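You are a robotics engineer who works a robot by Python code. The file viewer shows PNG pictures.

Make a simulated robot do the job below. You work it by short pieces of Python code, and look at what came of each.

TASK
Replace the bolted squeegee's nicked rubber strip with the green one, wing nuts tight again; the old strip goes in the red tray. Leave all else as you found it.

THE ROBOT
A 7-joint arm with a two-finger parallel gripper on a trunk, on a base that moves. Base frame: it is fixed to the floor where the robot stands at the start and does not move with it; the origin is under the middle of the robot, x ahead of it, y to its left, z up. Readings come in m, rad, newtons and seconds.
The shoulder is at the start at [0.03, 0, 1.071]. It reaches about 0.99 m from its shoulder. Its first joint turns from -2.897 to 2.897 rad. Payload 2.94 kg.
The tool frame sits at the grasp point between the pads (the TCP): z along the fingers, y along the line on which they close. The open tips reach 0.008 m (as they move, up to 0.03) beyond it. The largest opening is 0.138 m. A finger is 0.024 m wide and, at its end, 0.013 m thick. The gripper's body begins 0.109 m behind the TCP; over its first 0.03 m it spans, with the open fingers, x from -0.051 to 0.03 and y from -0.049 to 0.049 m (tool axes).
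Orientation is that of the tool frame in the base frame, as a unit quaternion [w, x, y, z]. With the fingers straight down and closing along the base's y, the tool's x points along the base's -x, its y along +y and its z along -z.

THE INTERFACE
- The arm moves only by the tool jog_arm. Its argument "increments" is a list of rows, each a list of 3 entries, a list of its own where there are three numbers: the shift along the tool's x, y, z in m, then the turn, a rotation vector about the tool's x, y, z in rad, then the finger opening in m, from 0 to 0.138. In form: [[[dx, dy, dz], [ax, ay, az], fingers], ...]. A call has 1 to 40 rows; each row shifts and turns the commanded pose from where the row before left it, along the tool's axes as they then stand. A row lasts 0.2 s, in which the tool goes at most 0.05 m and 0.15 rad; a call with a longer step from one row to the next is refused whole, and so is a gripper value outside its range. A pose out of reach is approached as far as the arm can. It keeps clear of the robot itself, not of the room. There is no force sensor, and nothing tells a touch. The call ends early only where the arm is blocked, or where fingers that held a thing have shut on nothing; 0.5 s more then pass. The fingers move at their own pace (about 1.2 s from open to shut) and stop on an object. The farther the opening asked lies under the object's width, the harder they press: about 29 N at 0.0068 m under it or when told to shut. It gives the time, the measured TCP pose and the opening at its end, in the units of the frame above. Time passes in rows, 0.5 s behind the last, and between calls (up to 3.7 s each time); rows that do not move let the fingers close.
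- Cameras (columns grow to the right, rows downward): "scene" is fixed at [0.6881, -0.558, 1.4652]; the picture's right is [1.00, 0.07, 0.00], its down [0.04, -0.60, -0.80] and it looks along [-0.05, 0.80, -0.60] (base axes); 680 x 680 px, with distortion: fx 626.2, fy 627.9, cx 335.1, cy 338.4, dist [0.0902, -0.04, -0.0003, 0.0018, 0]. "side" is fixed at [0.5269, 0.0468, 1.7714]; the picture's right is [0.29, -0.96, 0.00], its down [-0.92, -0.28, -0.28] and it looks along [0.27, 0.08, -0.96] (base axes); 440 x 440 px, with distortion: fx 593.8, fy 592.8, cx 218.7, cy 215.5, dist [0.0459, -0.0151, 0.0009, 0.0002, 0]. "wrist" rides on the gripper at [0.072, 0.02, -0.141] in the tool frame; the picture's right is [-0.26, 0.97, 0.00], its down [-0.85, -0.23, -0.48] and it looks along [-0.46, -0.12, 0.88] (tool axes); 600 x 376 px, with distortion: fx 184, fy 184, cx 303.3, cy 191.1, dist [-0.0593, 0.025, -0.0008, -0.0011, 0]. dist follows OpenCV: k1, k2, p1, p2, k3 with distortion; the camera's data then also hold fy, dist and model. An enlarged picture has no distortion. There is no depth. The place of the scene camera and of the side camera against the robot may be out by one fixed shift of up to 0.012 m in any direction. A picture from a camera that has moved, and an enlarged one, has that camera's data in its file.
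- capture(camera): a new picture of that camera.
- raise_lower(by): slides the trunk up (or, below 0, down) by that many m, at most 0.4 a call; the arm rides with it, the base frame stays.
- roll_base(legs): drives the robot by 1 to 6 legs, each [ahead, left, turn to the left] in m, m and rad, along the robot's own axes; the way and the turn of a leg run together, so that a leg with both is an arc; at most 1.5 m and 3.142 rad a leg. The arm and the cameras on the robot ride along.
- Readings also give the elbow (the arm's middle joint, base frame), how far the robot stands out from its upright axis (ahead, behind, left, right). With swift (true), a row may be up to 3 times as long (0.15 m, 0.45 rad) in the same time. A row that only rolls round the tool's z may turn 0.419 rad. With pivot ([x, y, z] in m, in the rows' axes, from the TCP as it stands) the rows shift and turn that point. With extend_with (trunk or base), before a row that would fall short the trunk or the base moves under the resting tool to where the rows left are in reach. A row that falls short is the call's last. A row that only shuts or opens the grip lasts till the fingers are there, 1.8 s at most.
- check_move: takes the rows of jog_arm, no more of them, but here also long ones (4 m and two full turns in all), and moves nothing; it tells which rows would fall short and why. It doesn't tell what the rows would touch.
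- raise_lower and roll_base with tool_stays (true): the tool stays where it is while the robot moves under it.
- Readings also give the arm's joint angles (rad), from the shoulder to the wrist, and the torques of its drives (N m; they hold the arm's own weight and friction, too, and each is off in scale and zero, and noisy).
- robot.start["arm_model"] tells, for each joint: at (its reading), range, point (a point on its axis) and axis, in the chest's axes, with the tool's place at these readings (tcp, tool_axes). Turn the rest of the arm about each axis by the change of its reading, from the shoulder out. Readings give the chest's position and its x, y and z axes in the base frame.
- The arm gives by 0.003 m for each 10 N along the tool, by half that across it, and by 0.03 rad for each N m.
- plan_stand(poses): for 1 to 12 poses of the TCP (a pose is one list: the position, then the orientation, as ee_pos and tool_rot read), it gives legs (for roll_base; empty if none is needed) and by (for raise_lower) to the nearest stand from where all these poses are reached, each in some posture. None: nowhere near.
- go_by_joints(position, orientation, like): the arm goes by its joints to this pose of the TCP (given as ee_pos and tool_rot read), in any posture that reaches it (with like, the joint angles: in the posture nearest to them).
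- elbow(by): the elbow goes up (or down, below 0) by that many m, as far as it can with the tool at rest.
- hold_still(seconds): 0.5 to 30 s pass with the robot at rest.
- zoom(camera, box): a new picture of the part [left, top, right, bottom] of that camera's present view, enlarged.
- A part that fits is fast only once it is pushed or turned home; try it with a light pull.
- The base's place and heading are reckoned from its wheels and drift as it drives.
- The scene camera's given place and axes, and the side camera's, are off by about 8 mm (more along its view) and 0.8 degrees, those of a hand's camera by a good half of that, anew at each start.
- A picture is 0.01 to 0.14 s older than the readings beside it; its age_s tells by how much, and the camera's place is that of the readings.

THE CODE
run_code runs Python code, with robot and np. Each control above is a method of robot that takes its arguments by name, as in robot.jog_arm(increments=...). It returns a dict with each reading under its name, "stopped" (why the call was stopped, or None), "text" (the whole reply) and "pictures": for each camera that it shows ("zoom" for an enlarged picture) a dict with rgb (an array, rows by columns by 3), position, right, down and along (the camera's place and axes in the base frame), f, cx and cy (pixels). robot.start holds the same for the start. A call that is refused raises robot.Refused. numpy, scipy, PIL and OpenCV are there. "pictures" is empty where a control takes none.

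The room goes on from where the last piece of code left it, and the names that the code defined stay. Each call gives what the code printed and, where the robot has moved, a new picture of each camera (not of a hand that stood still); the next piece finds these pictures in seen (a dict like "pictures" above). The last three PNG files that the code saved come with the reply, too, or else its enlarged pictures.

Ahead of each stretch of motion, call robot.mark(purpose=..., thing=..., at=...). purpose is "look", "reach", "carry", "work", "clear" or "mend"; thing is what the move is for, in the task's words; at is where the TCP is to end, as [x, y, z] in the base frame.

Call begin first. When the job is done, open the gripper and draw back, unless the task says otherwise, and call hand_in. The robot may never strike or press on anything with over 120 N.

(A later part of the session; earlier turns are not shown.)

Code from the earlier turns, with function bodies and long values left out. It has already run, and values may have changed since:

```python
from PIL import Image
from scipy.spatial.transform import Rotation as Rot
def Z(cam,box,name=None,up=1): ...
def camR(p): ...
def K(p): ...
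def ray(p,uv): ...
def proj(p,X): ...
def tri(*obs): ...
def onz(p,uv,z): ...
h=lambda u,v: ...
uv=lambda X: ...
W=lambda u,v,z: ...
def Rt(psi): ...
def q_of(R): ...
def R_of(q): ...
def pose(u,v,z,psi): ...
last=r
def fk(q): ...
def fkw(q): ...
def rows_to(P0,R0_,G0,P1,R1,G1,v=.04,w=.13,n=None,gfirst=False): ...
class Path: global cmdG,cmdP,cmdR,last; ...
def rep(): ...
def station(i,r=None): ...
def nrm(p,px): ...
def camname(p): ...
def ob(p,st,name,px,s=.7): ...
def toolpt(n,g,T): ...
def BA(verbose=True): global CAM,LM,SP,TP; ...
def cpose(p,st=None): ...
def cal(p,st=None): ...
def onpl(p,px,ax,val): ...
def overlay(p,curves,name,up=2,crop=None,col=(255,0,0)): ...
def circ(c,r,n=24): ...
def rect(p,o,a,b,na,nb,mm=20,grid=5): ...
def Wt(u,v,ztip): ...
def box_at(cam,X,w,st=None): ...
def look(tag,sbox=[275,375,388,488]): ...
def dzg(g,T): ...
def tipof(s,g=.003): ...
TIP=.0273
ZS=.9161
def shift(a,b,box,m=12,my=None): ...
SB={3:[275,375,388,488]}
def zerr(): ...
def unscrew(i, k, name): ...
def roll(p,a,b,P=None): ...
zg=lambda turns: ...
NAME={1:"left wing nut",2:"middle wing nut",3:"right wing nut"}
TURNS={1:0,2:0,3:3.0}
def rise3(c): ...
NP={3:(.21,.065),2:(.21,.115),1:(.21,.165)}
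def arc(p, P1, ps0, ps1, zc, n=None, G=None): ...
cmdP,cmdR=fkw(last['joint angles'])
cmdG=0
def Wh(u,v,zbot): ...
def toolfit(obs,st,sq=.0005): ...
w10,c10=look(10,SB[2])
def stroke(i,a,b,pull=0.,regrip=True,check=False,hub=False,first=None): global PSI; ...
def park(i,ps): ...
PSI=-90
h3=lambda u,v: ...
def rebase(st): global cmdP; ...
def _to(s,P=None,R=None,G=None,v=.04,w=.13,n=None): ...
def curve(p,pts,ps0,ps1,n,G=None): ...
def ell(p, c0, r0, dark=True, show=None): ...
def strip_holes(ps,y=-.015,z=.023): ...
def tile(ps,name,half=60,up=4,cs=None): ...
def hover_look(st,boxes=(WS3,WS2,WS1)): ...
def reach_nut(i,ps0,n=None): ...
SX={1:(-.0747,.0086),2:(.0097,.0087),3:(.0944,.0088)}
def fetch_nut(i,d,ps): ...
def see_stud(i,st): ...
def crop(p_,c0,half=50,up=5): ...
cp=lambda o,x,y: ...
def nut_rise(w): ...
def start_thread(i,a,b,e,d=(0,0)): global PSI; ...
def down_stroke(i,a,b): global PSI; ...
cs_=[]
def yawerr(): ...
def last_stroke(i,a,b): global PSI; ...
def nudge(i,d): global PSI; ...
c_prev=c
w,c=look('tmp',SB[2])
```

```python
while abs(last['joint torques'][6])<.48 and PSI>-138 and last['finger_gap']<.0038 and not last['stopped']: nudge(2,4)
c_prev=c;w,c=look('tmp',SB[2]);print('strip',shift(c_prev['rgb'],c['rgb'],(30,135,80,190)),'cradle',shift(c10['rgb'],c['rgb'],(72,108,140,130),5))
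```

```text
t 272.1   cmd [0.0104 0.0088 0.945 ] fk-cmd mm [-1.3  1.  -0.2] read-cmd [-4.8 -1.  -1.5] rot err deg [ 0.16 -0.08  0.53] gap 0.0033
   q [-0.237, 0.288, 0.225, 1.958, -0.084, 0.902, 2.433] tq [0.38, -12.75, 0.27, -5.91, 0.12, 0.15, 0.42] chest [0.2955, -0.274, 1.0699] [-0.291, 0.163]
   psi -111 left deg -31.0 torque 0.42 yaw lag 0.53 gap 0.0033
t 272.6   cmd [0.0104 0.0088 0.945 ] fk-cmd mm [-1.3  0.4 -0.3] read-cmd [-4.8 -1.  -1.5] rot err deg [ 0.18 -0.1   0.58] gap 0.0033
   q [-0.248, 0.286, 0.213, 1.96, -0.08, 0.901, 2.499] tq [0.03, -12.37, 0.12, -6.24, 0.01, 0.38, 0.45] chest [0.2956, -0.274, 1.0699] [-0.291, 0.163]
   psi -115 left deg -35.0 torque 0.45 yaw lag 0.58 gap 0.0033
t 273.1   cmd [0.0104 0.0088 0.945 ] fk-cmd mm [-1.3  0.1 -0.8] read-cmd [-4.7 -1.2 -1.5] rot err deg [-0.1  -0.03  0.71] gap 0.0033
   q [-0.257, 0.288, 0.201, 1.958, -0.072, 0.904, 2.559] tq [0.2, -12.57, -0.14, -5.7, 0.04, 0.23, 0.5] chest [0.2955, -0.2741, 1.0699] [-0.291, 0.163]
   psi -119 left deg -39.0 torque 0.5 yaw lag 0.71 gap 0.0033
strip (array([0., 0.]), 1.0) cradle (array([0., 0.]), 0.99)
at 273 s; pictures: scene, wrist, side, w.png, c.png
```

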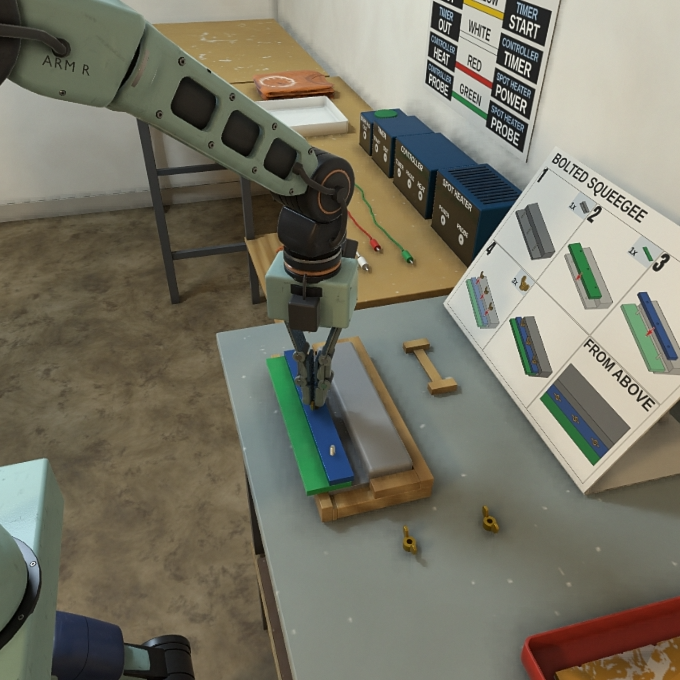

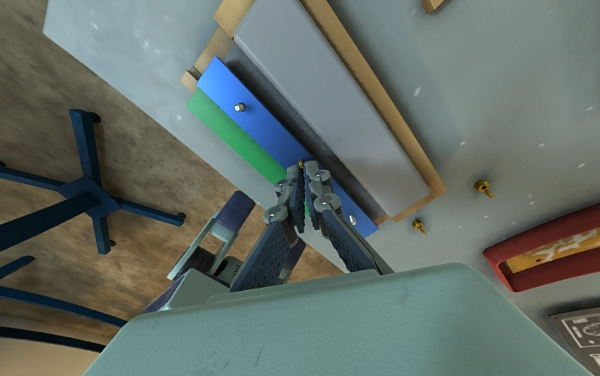

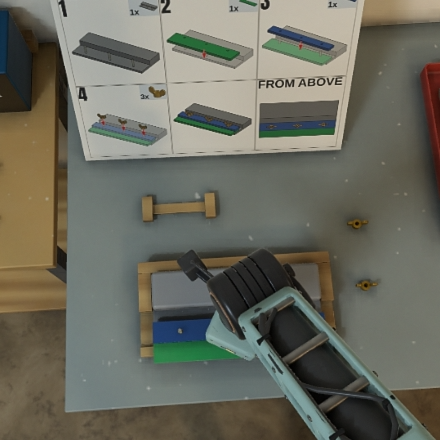

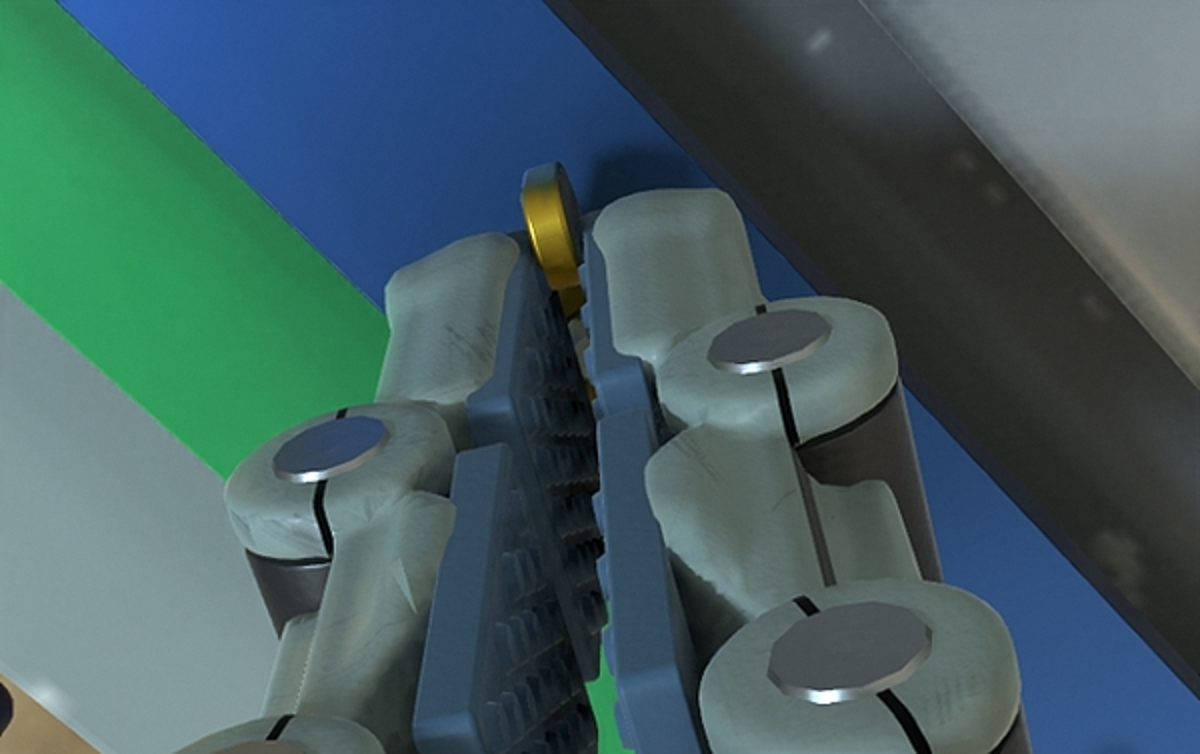

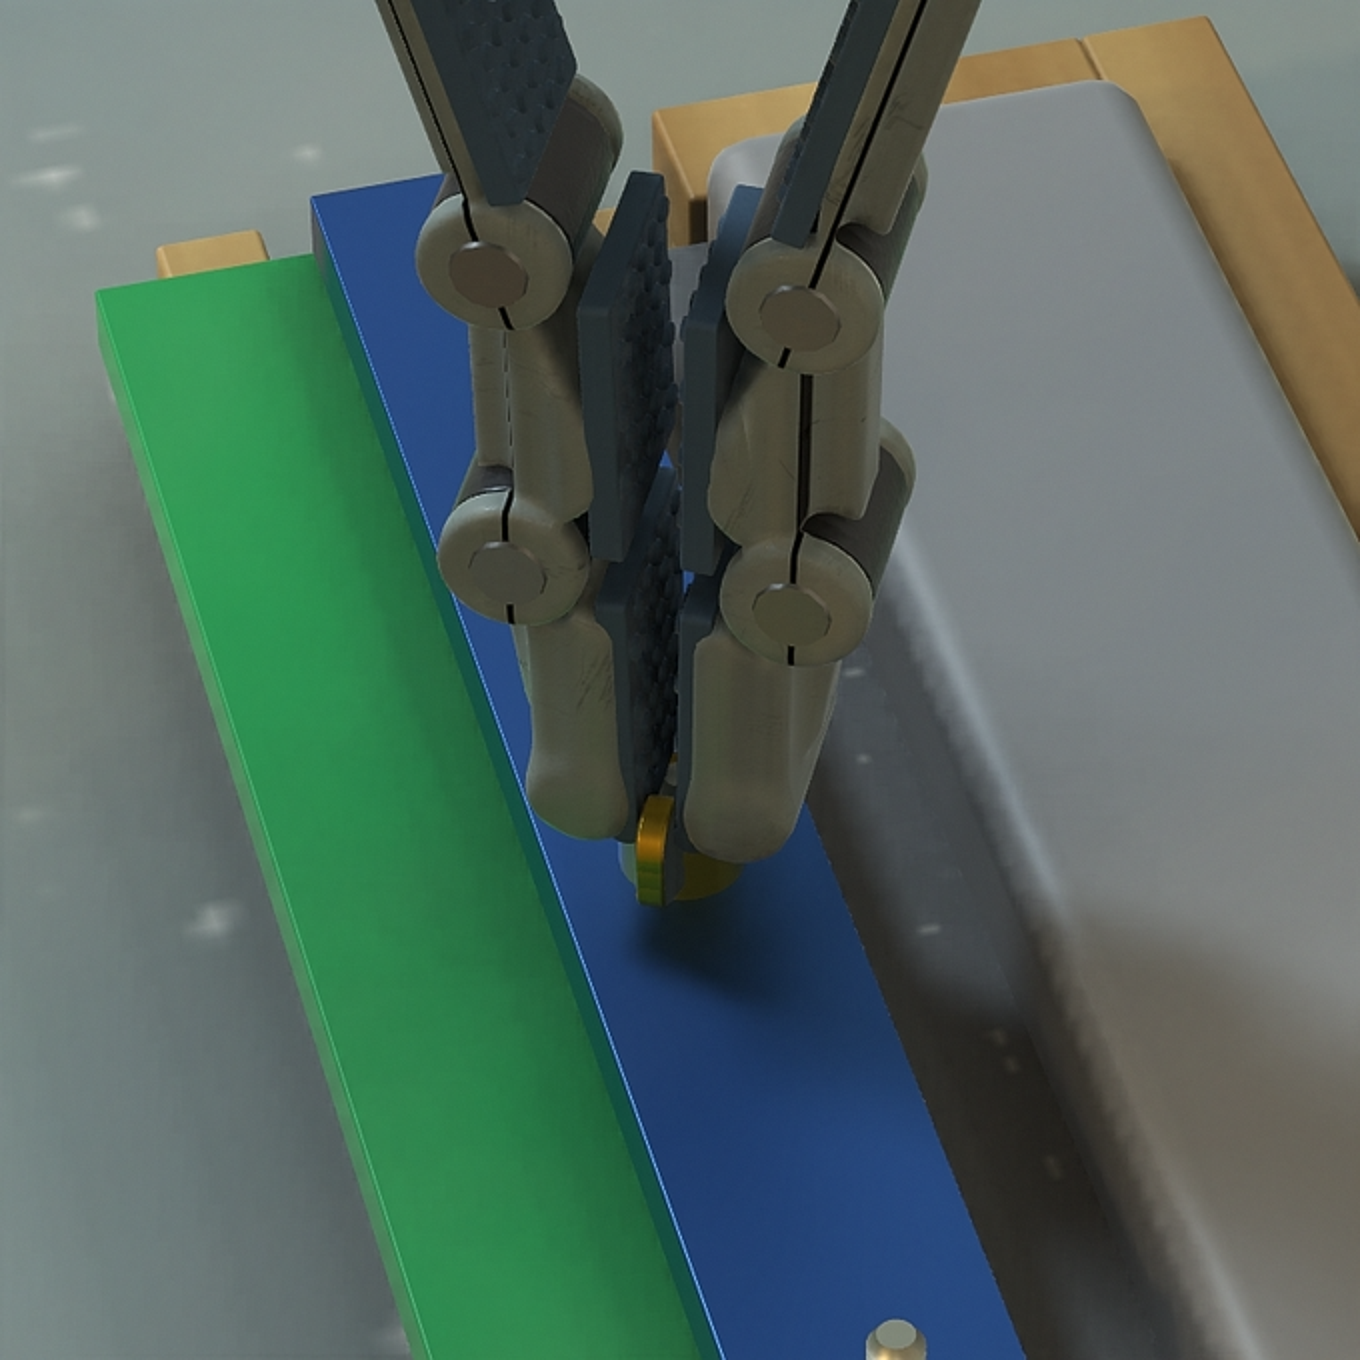

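```python
def pull_and_leave(i,c,box):
    global PSI
    Path().by(dz=.0022,R=Rt(PSI+1),n=2).go("work",NAME[i]);PSI+=1
    c_=Z("scene",SB[i]);a=shift(c['rgb'],c_['rgb'],box);print('nut shift under pull',a)
    assert abs(a[0][1])<2
    p=Path().to(G=.026).by(dz=.012,n=1);roll(p,PSI,-25,p.P+[0,0,.016]);p.go("clear",NAME[i]);PSI=-25
pull_and_leave(2,c,(314,425,345,456))
OFF=np.array([.0005,.0007,.0022])
w,c=reach_nut(3,-25)
cn2=Z("scene",SB[2]);
Image.fromarray(np.hstack([crop(c10,h(679,790),70,5),crop(cn2,h(679,790),70,5)])).save('a.png')
```

```text
t 273.6   cmd [0.0104 0.0088 0.9472] fk-cmd mm [-2.1  0.8 -1.3] read-cmd [-4.7 -1.2 -3.7] rot err deg [0.22 0.09 0.17] gap 0.0033
   q [-0.257, 0.284, 0.202, 1.958, -0.072, 0.902, 2.552] tq [0.94, -14.88, 0.61, -6.95, -0.1, 0.29, 0.09] chest [0.2957, -0.2738, 1.0698] [-0.291, 0.163]
nut shift under pull (array([-0.5,  0. ]), 0.99)
Traceback (most recent call last):
  File "code71", line 8, in <module>
    pull_and_leave(2,c,(314,425,345,456))
    ~~~~~~~~~~~~~~^^^^^^^^^^^^^^^^^^^^^^^
  File "code71", line 7, in pull_and_leave
    p=Path().to(G=.026).by(dz=.012,n=1);roll(p,PSI,-25,p.P+[0,0,.016]);p.go("clear",NAME[i]);PSI=-25
                                                                       ~~~~^^^^^^^^^^^^^^^^^
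  File "code11", line 42, in go
    last=robot.jog_arm(increments=s.rows,**k)
Refused: row 3 steps farther than a row can; nothing moved
at 274 s; pictures: scene, wrist, side, 352_zoom.png
```

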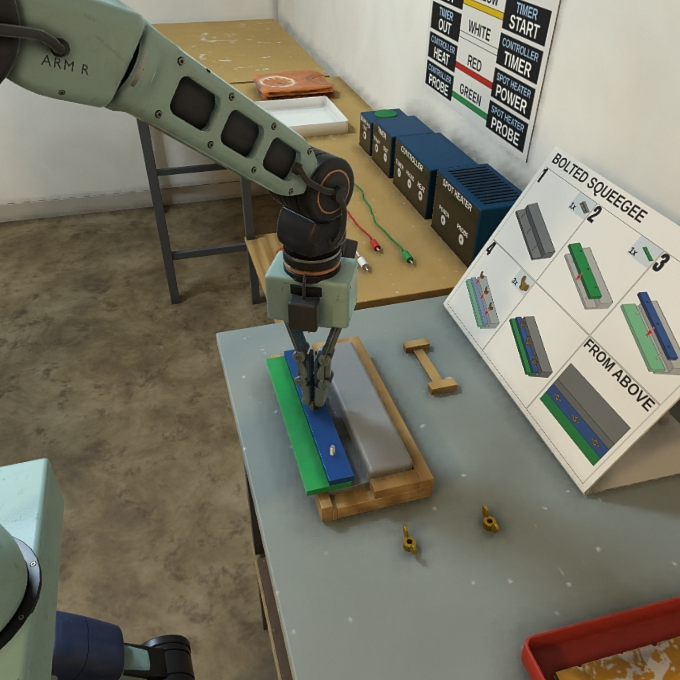

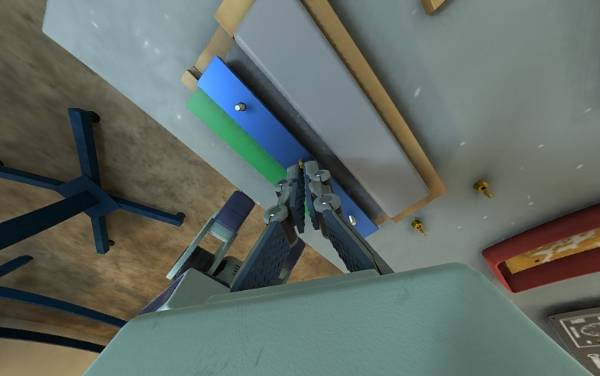

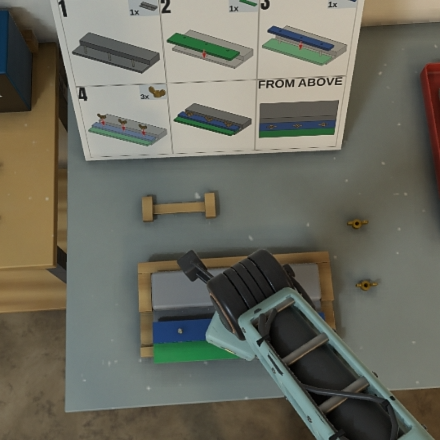

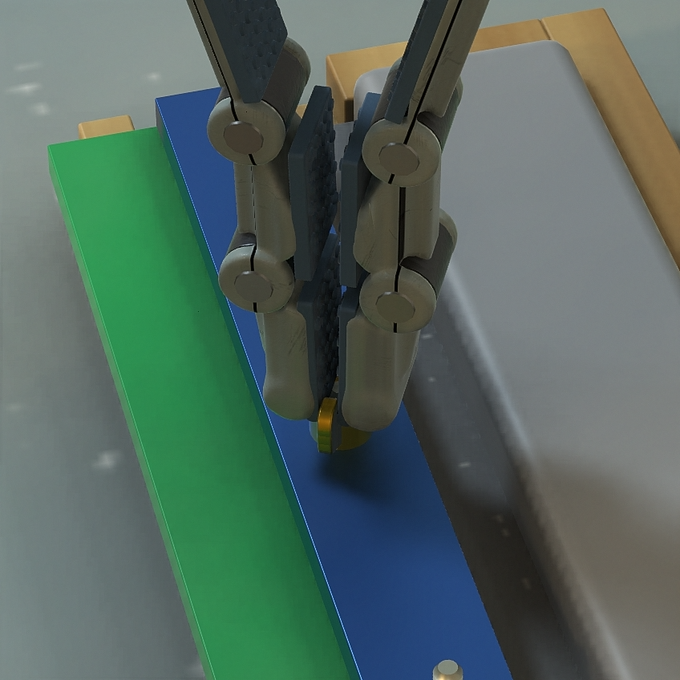

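```python
def pull_and_leave(i,c,box):
    global PSI
    Path().by(dz=.0022,R=Rt(PSI+1),n=2).go("work",NAME[i]);PSI+=1
    c_=Z("scene",SB[i]);a=shift(c['rgb'],c_['rgb'],box);print('nut shift under pull',a)
    assert abs(a[0][1])<2
    Path().to(G=.026).by(dz=.02,n=2).go("clear",NAME[i])
Path().to(G=.026).by(dz=.02,n=2).go("clear",NAME[2])
OFF=np.array([.0005,.0007,.0022])
w,c=reach_nut(3,PSI)
cn2=Z("scene",SB[2]);
Image.fromarray(np.hstack([crop(c10,h(679,790),70,5),crop(cn2,h(679,790),70,5)])).save('a.png')
```

```text
t 275.0   cmd [0.0104 0.0088 0.9672] fk-cmd mm [-0.4 -0.4 -1.6] read-cmd [-2.7 -0.8 -1.1] rot err deg [0.   0.03 0.13] gap 0.0256
   q [-0.253, 0.253, 0.202, 1.936, -0.061, 0.958, 2.541] tq [-0.19, -12.76, 1.18, -8.03, 0.01, -0.15, -0.01] chest [0.2956, -0.2741, 1.0699] [-0.291, 0.163]
t 281.3   cmd [0.2111 0.0653 0.8915] fk-cmd mm [-0.8  0.5 -1.2] read-cmd [-3.6 -0.5 -1.3] rot err deg [-0.05 -0.17  0.09] gap 0.0256
   q [0.545, 0.483, 0.609, 1.946, -0.374, 0.826, -1.304] tq [-0.03, -14.87, 3.2, -6.63, 0.05, -0.21, -0.02] chest [0.2956, -0.2741, 1.07] [-0.291, 0.163]
crop origin 269 324
crop origin 269 324
at 281 s; pictures: scene, wrist, side, w.png, c.png, a.png
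```

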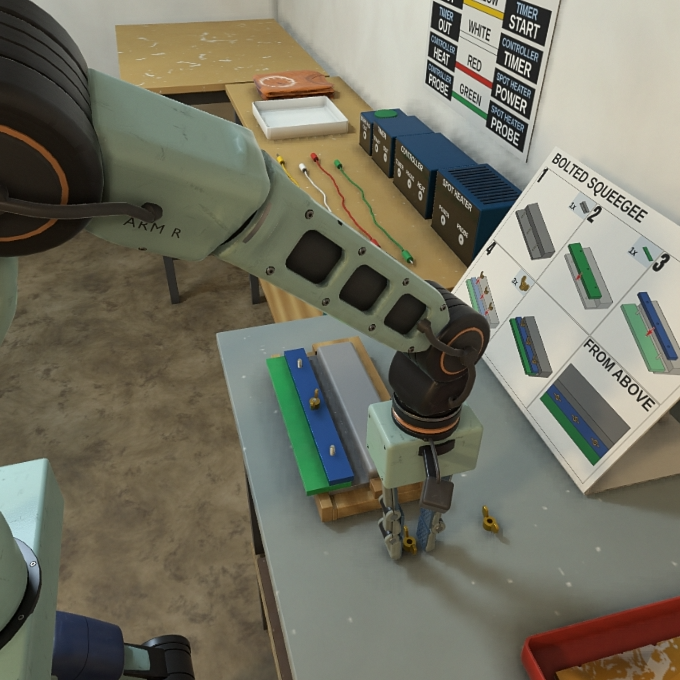

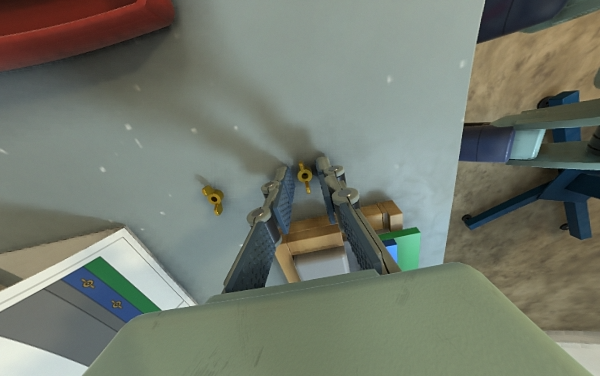

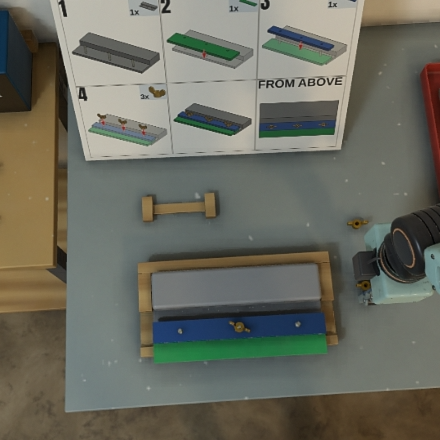

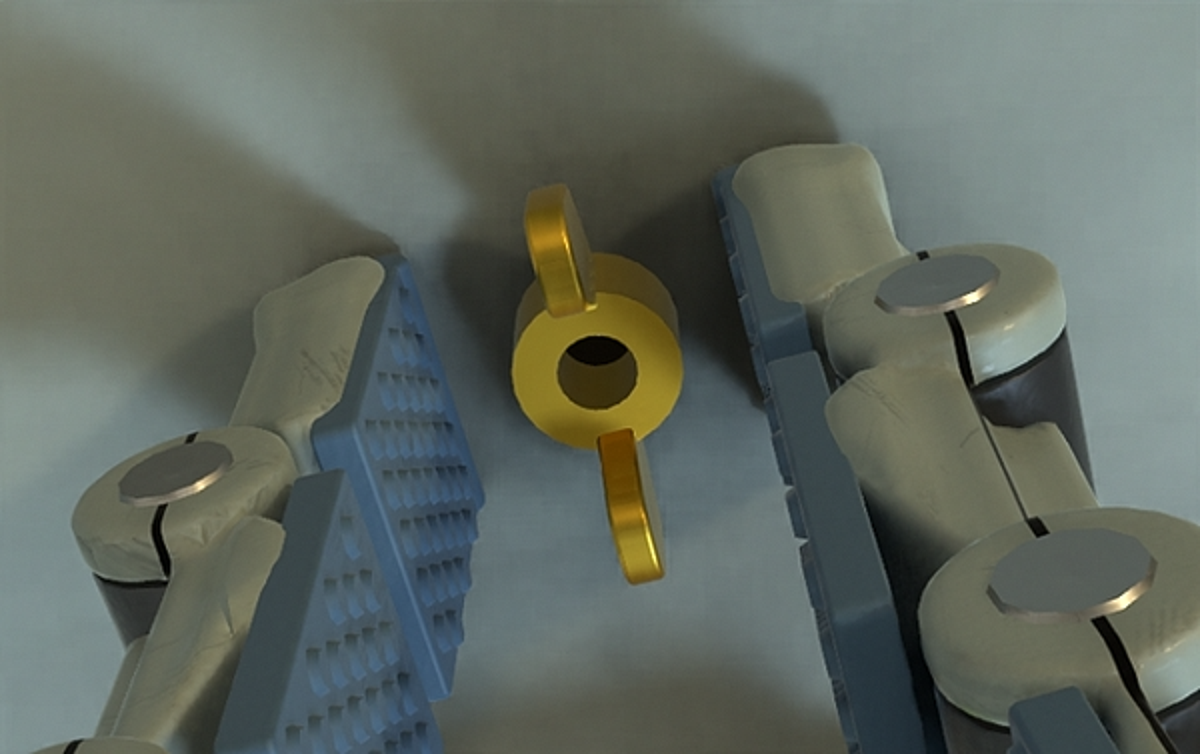

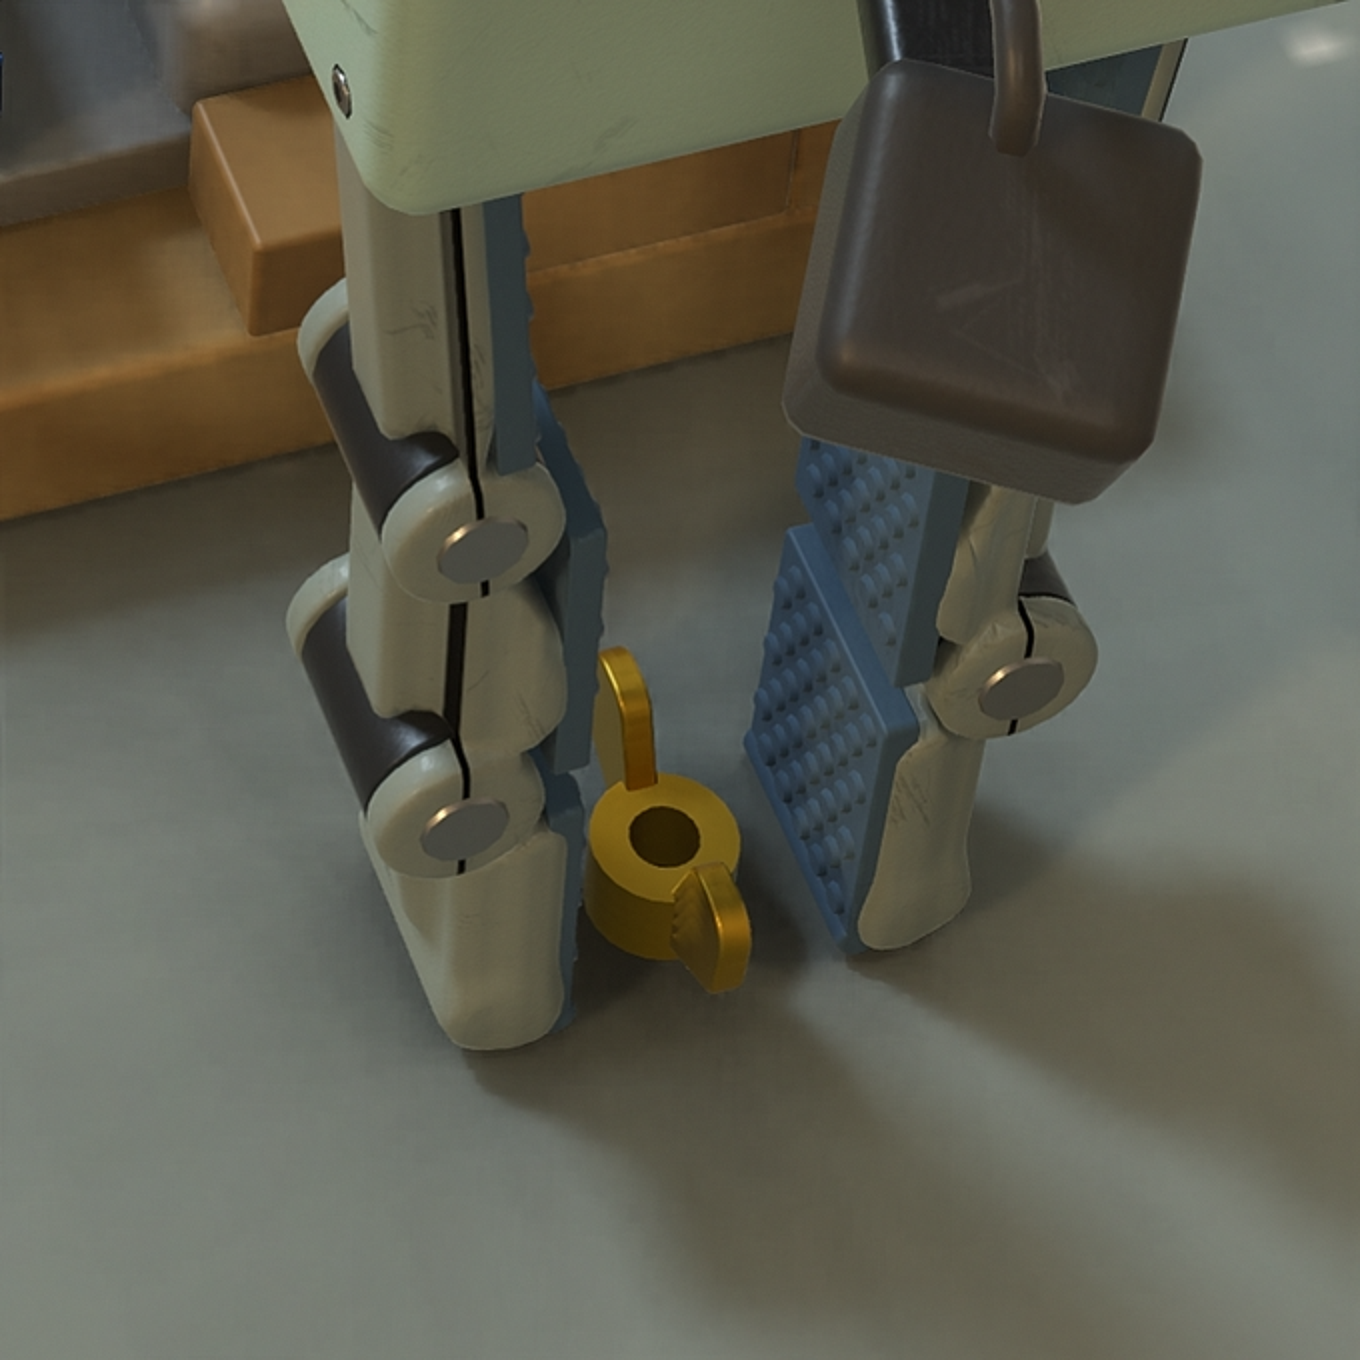

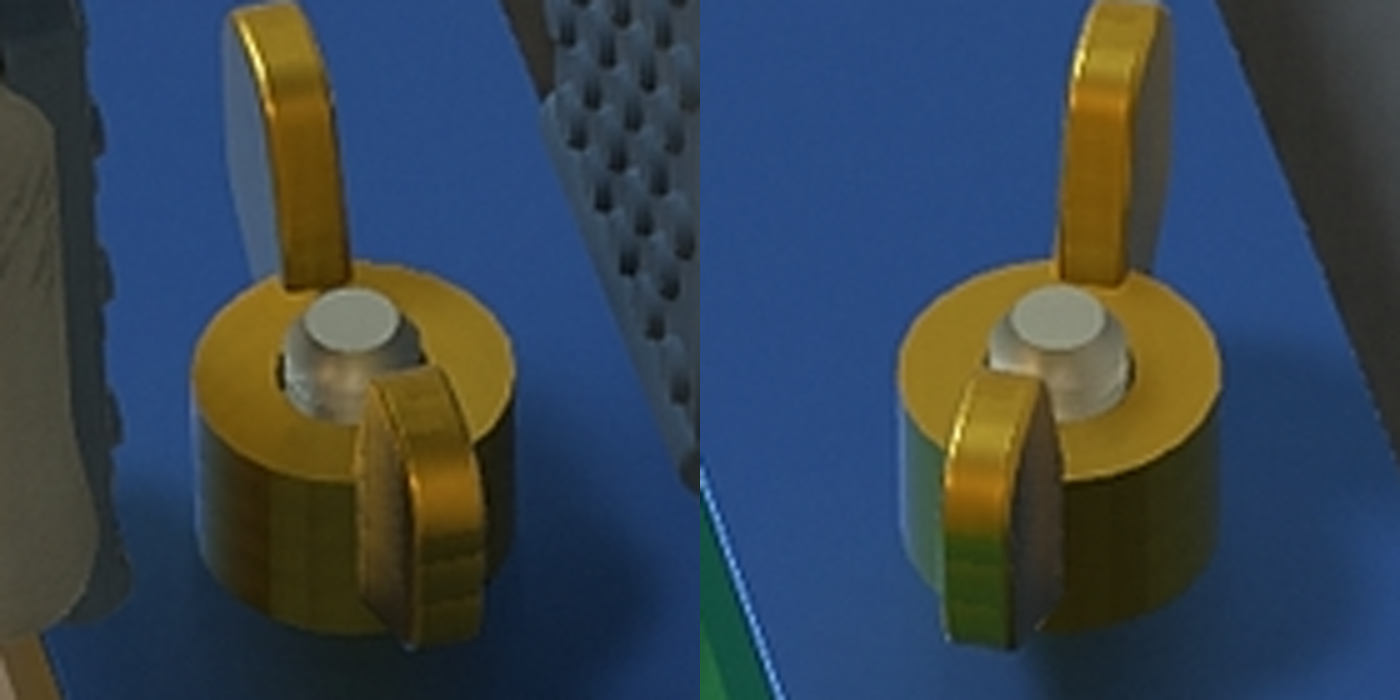

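```python
import inspect
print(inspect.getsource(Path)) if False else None
s=Z("side",[140,290,340,380],"s",3)
print(s['rgb'].shape)
for i in (1,2,3):
    print(i,SX[i],uv(LM['stud%d'%i]), (proj(cal(s),W(*SX[i],ZS))[0]+.5)*3-.5)
w,c=look('tmp',box_at('scene',[*NP[3],.89],113))
print(OFF,TIP,cmdP,uv(cmdP),cmdG,TURNS)
```

```text
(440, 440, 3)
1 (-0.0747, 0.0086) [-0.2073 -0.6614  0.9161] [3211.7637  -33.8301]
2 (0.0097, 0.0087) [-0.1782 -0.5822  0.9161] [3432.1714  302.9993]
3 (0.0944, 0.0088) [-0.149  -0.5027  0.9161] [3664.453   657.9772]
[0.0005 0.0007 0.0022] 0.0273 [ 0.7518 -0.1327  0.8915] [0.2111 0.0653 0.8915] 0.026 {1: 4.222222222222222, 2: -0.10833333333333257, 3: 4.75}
at 281 s; pictures: s.png, w.png, c.png
```

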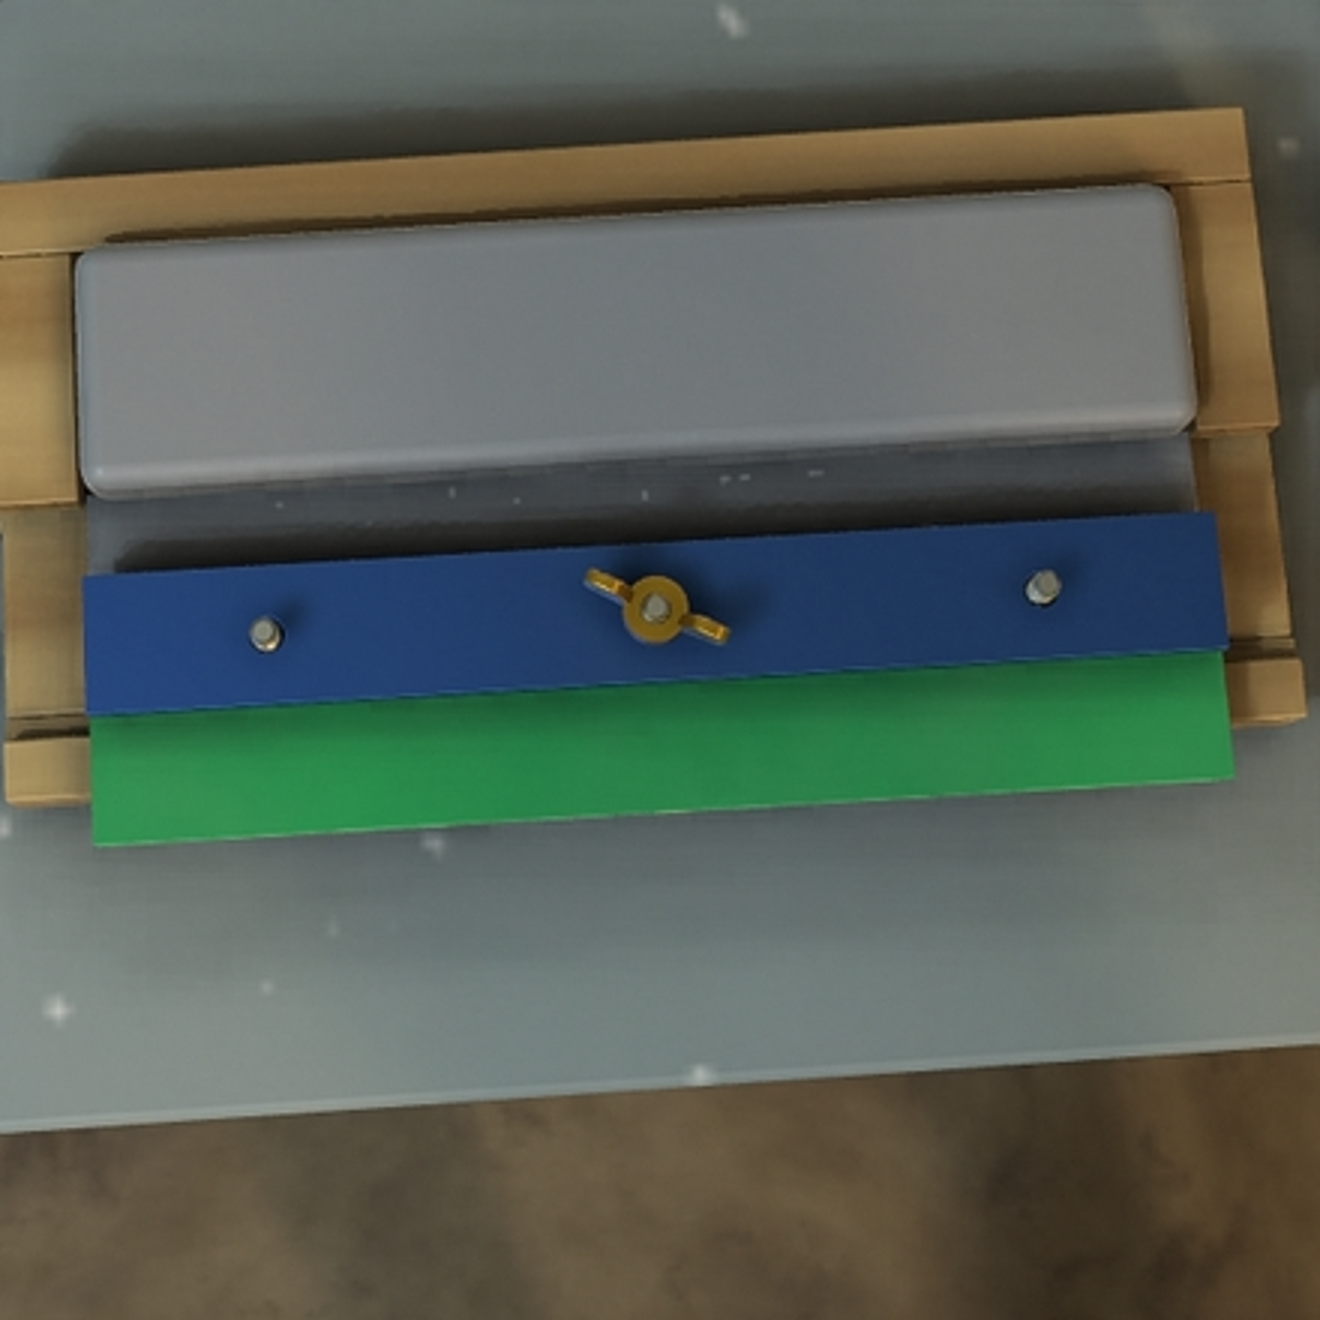

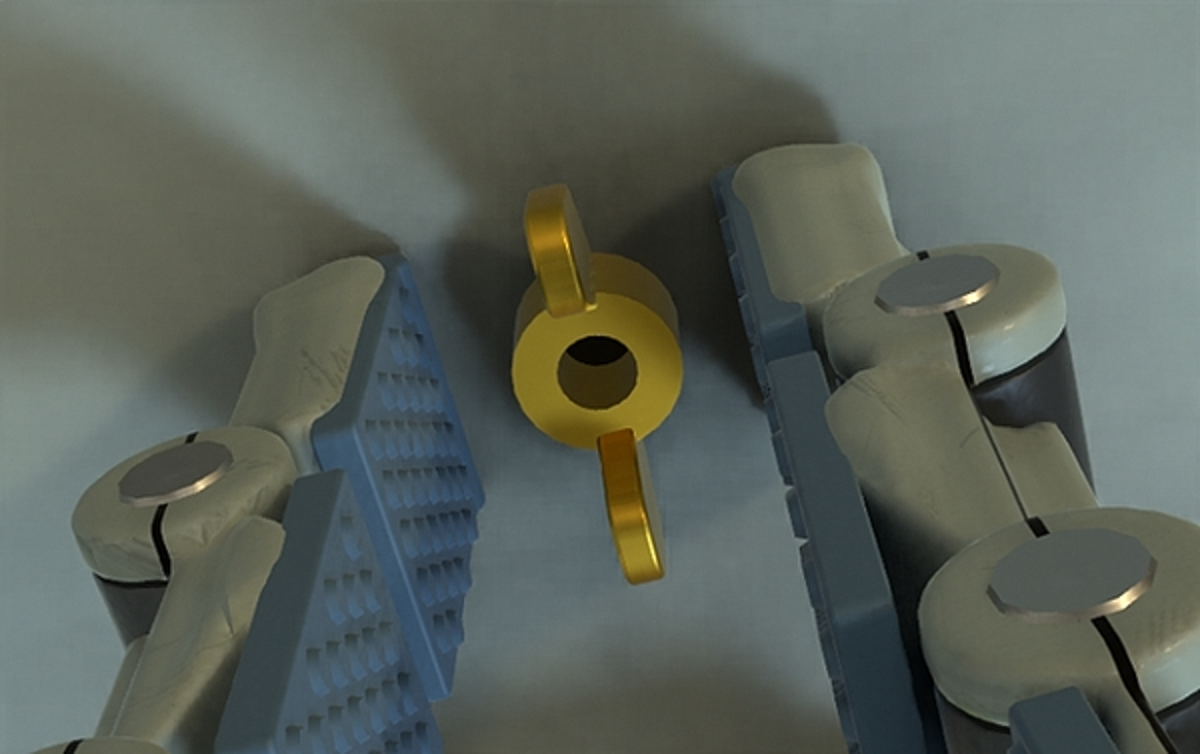

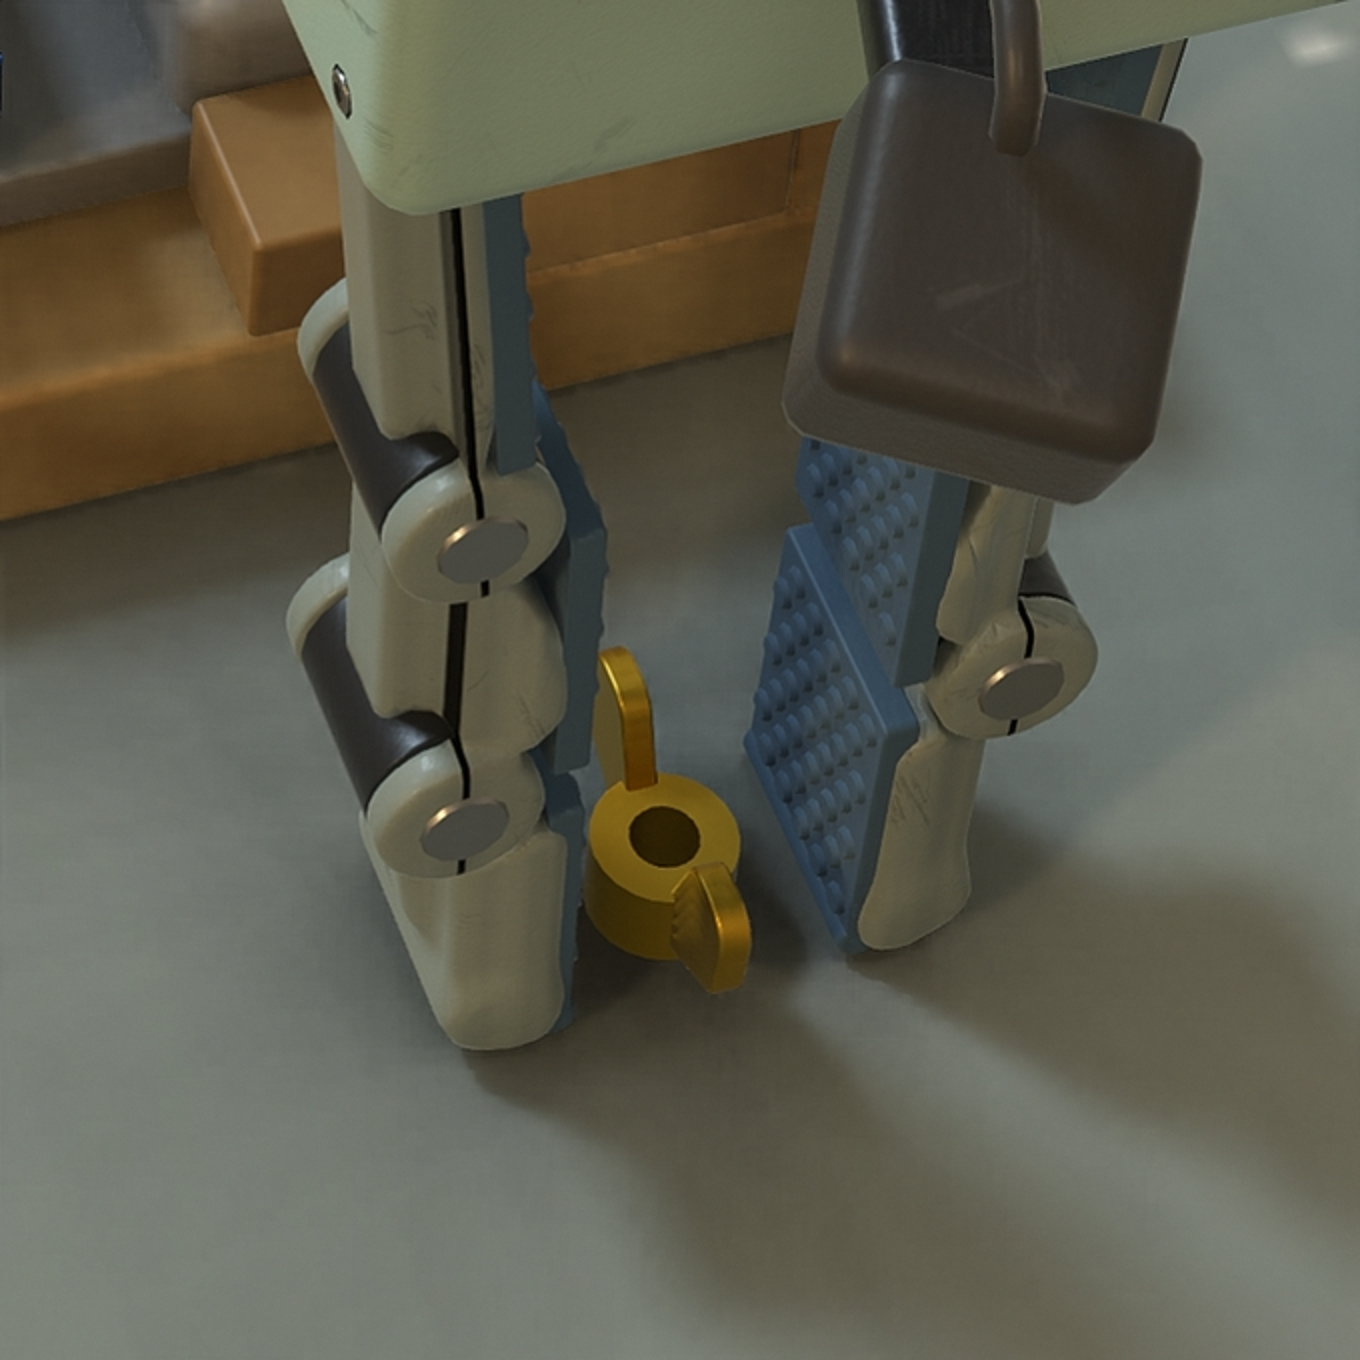

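```python
for i,px in ((1,(264,631)),(2,(656,606)),(3,(1046,582))):
    print(i,SX[i],LM['stud%d'%i], (proj(cal(s),np.array([*SX[i],ZS]))[0]+.5)*3-.5, onz(cal(s),h3(*px),ZS))
s3=Z("side",box_at('side',[*SX[3],ZS],74),"s3",2);s1=Z("side",box_at('side',[*SX[1],ZS],74),"s1",2)
print((proj(cal(s3),np.array([*SX[3],ZS]))[0]+.5)*2-.5,(proj(cal(s1),np.array([*SX[1],ZS]))[0]+.5)*2-.5)
```

```text
1 (-0.0747, 0.0086) [-0.0747  0.0086  0.9161] [263.0429 634.3666] [-0.0745  0.0093  0.9161]
2 (0.0097, 0.0087) [0.0097 0.0087 0.9161] [655.0211 608.861 ] [0.01   0.0093 0.9161]
3 (0.0944, 0.0088) [0.0944 0.0088 0.9161] [1046.1902  583.4098] [0.0944 0.0091 0.9161]
[444.5504 443.1629] [436.9071 438.7226]
at 281 s; pictures: s3.png, s1.png
```

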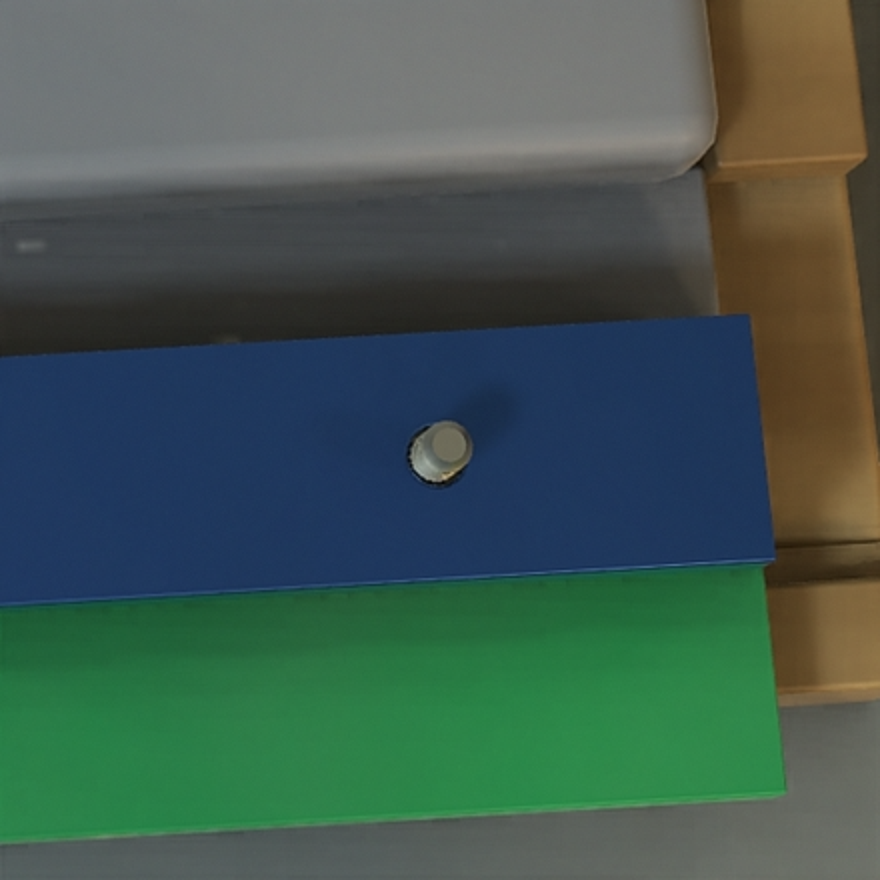

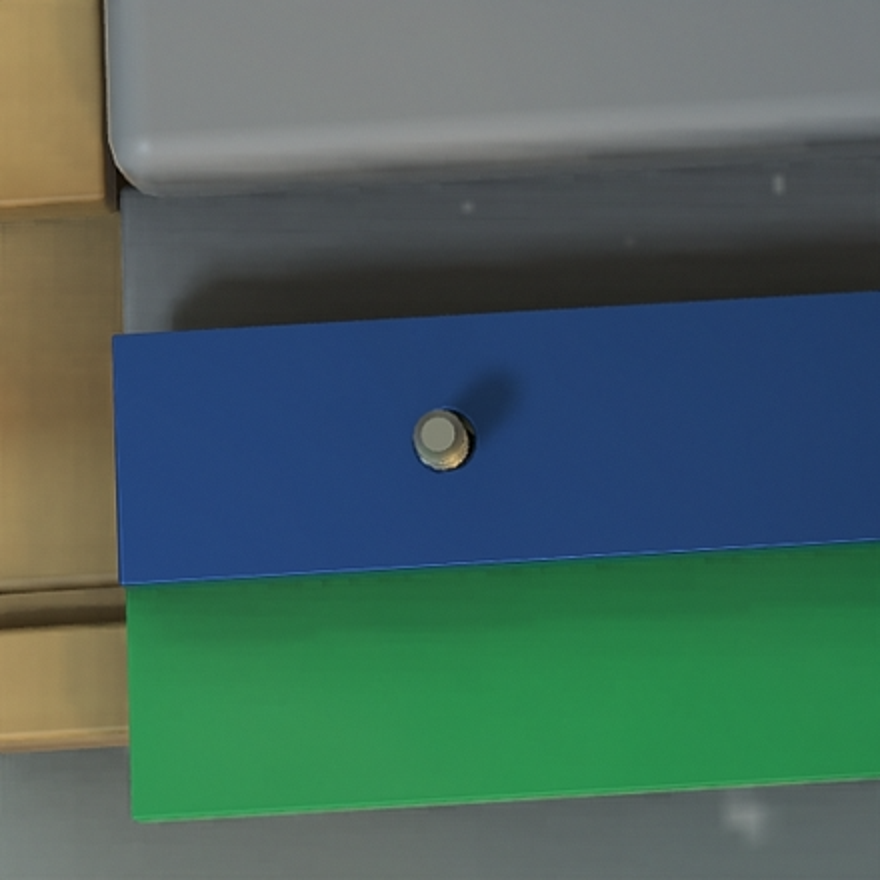

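```python
X3=onz(cal(s3),h(448,444),ZS);X1=onz(cal(s1),h(437,435),ZS);print(X3,X1)
SX[3]=tuple(np.round(X3[:2],4));SX[1]=tuple(np.round(X1[:2],4))
for i in (1,3): LM['stud%d'%i]=np.array([*SX[i],ZS])
OFF=np.array([.0007,0,.001])
w,c=fetch_nut(3,(.0008,-.0004,-.0004),100)
p_,c0=see_stud(3,'tmp');Image.fromarray(crop(p_,c0,90,5)).save('k.png')
print(c0,zerr())
```

```text
[0.0948 0.0087 0.9161] [-0.0747  0.009   0.9161]
t 282.4   cmd [0.2119 0.0649 0.8911] fk-cmd mm [-0.4 -0.2 -1.4] read-cmd [-3.2  0.9 -1.7] rot err deg [-0.17 -0.17  0.12] gap 0.0139
   q [0.548, 0.483, 0.609, 1.948, -0.374, 0.826, -1.307] tq [-0.45, -14.62, 3.28, -6.84, -0.04, -0.19, 0.01] chest [0.2956, -0.2741, 1.07] [-0.291, 0.163]
t 285.9   cmd [0.0955 0.0087 0.9516] fk-cmd mm [-1.5  0.2 -1. ] read-cmd [-4.4 -0.4 -0.9] rot err deg [-0.18  0.29 -0.02] gap 0.0139
   q [0.449, 0.276, 0.775, 2.044, -0.236, 0.913, -1.292] tq [-0.77, -11.16, 2.27, -7.32, -0.09, -0.23, 0.05] chest [0.2957, -0.274, 1.07] [-0.291, 0.163]
crop origin 207 101
[297.0472 191.3902] -1.032243094046592
at 286 s; pictures: scene, wrist, side, w.png, c.png, k.png
```

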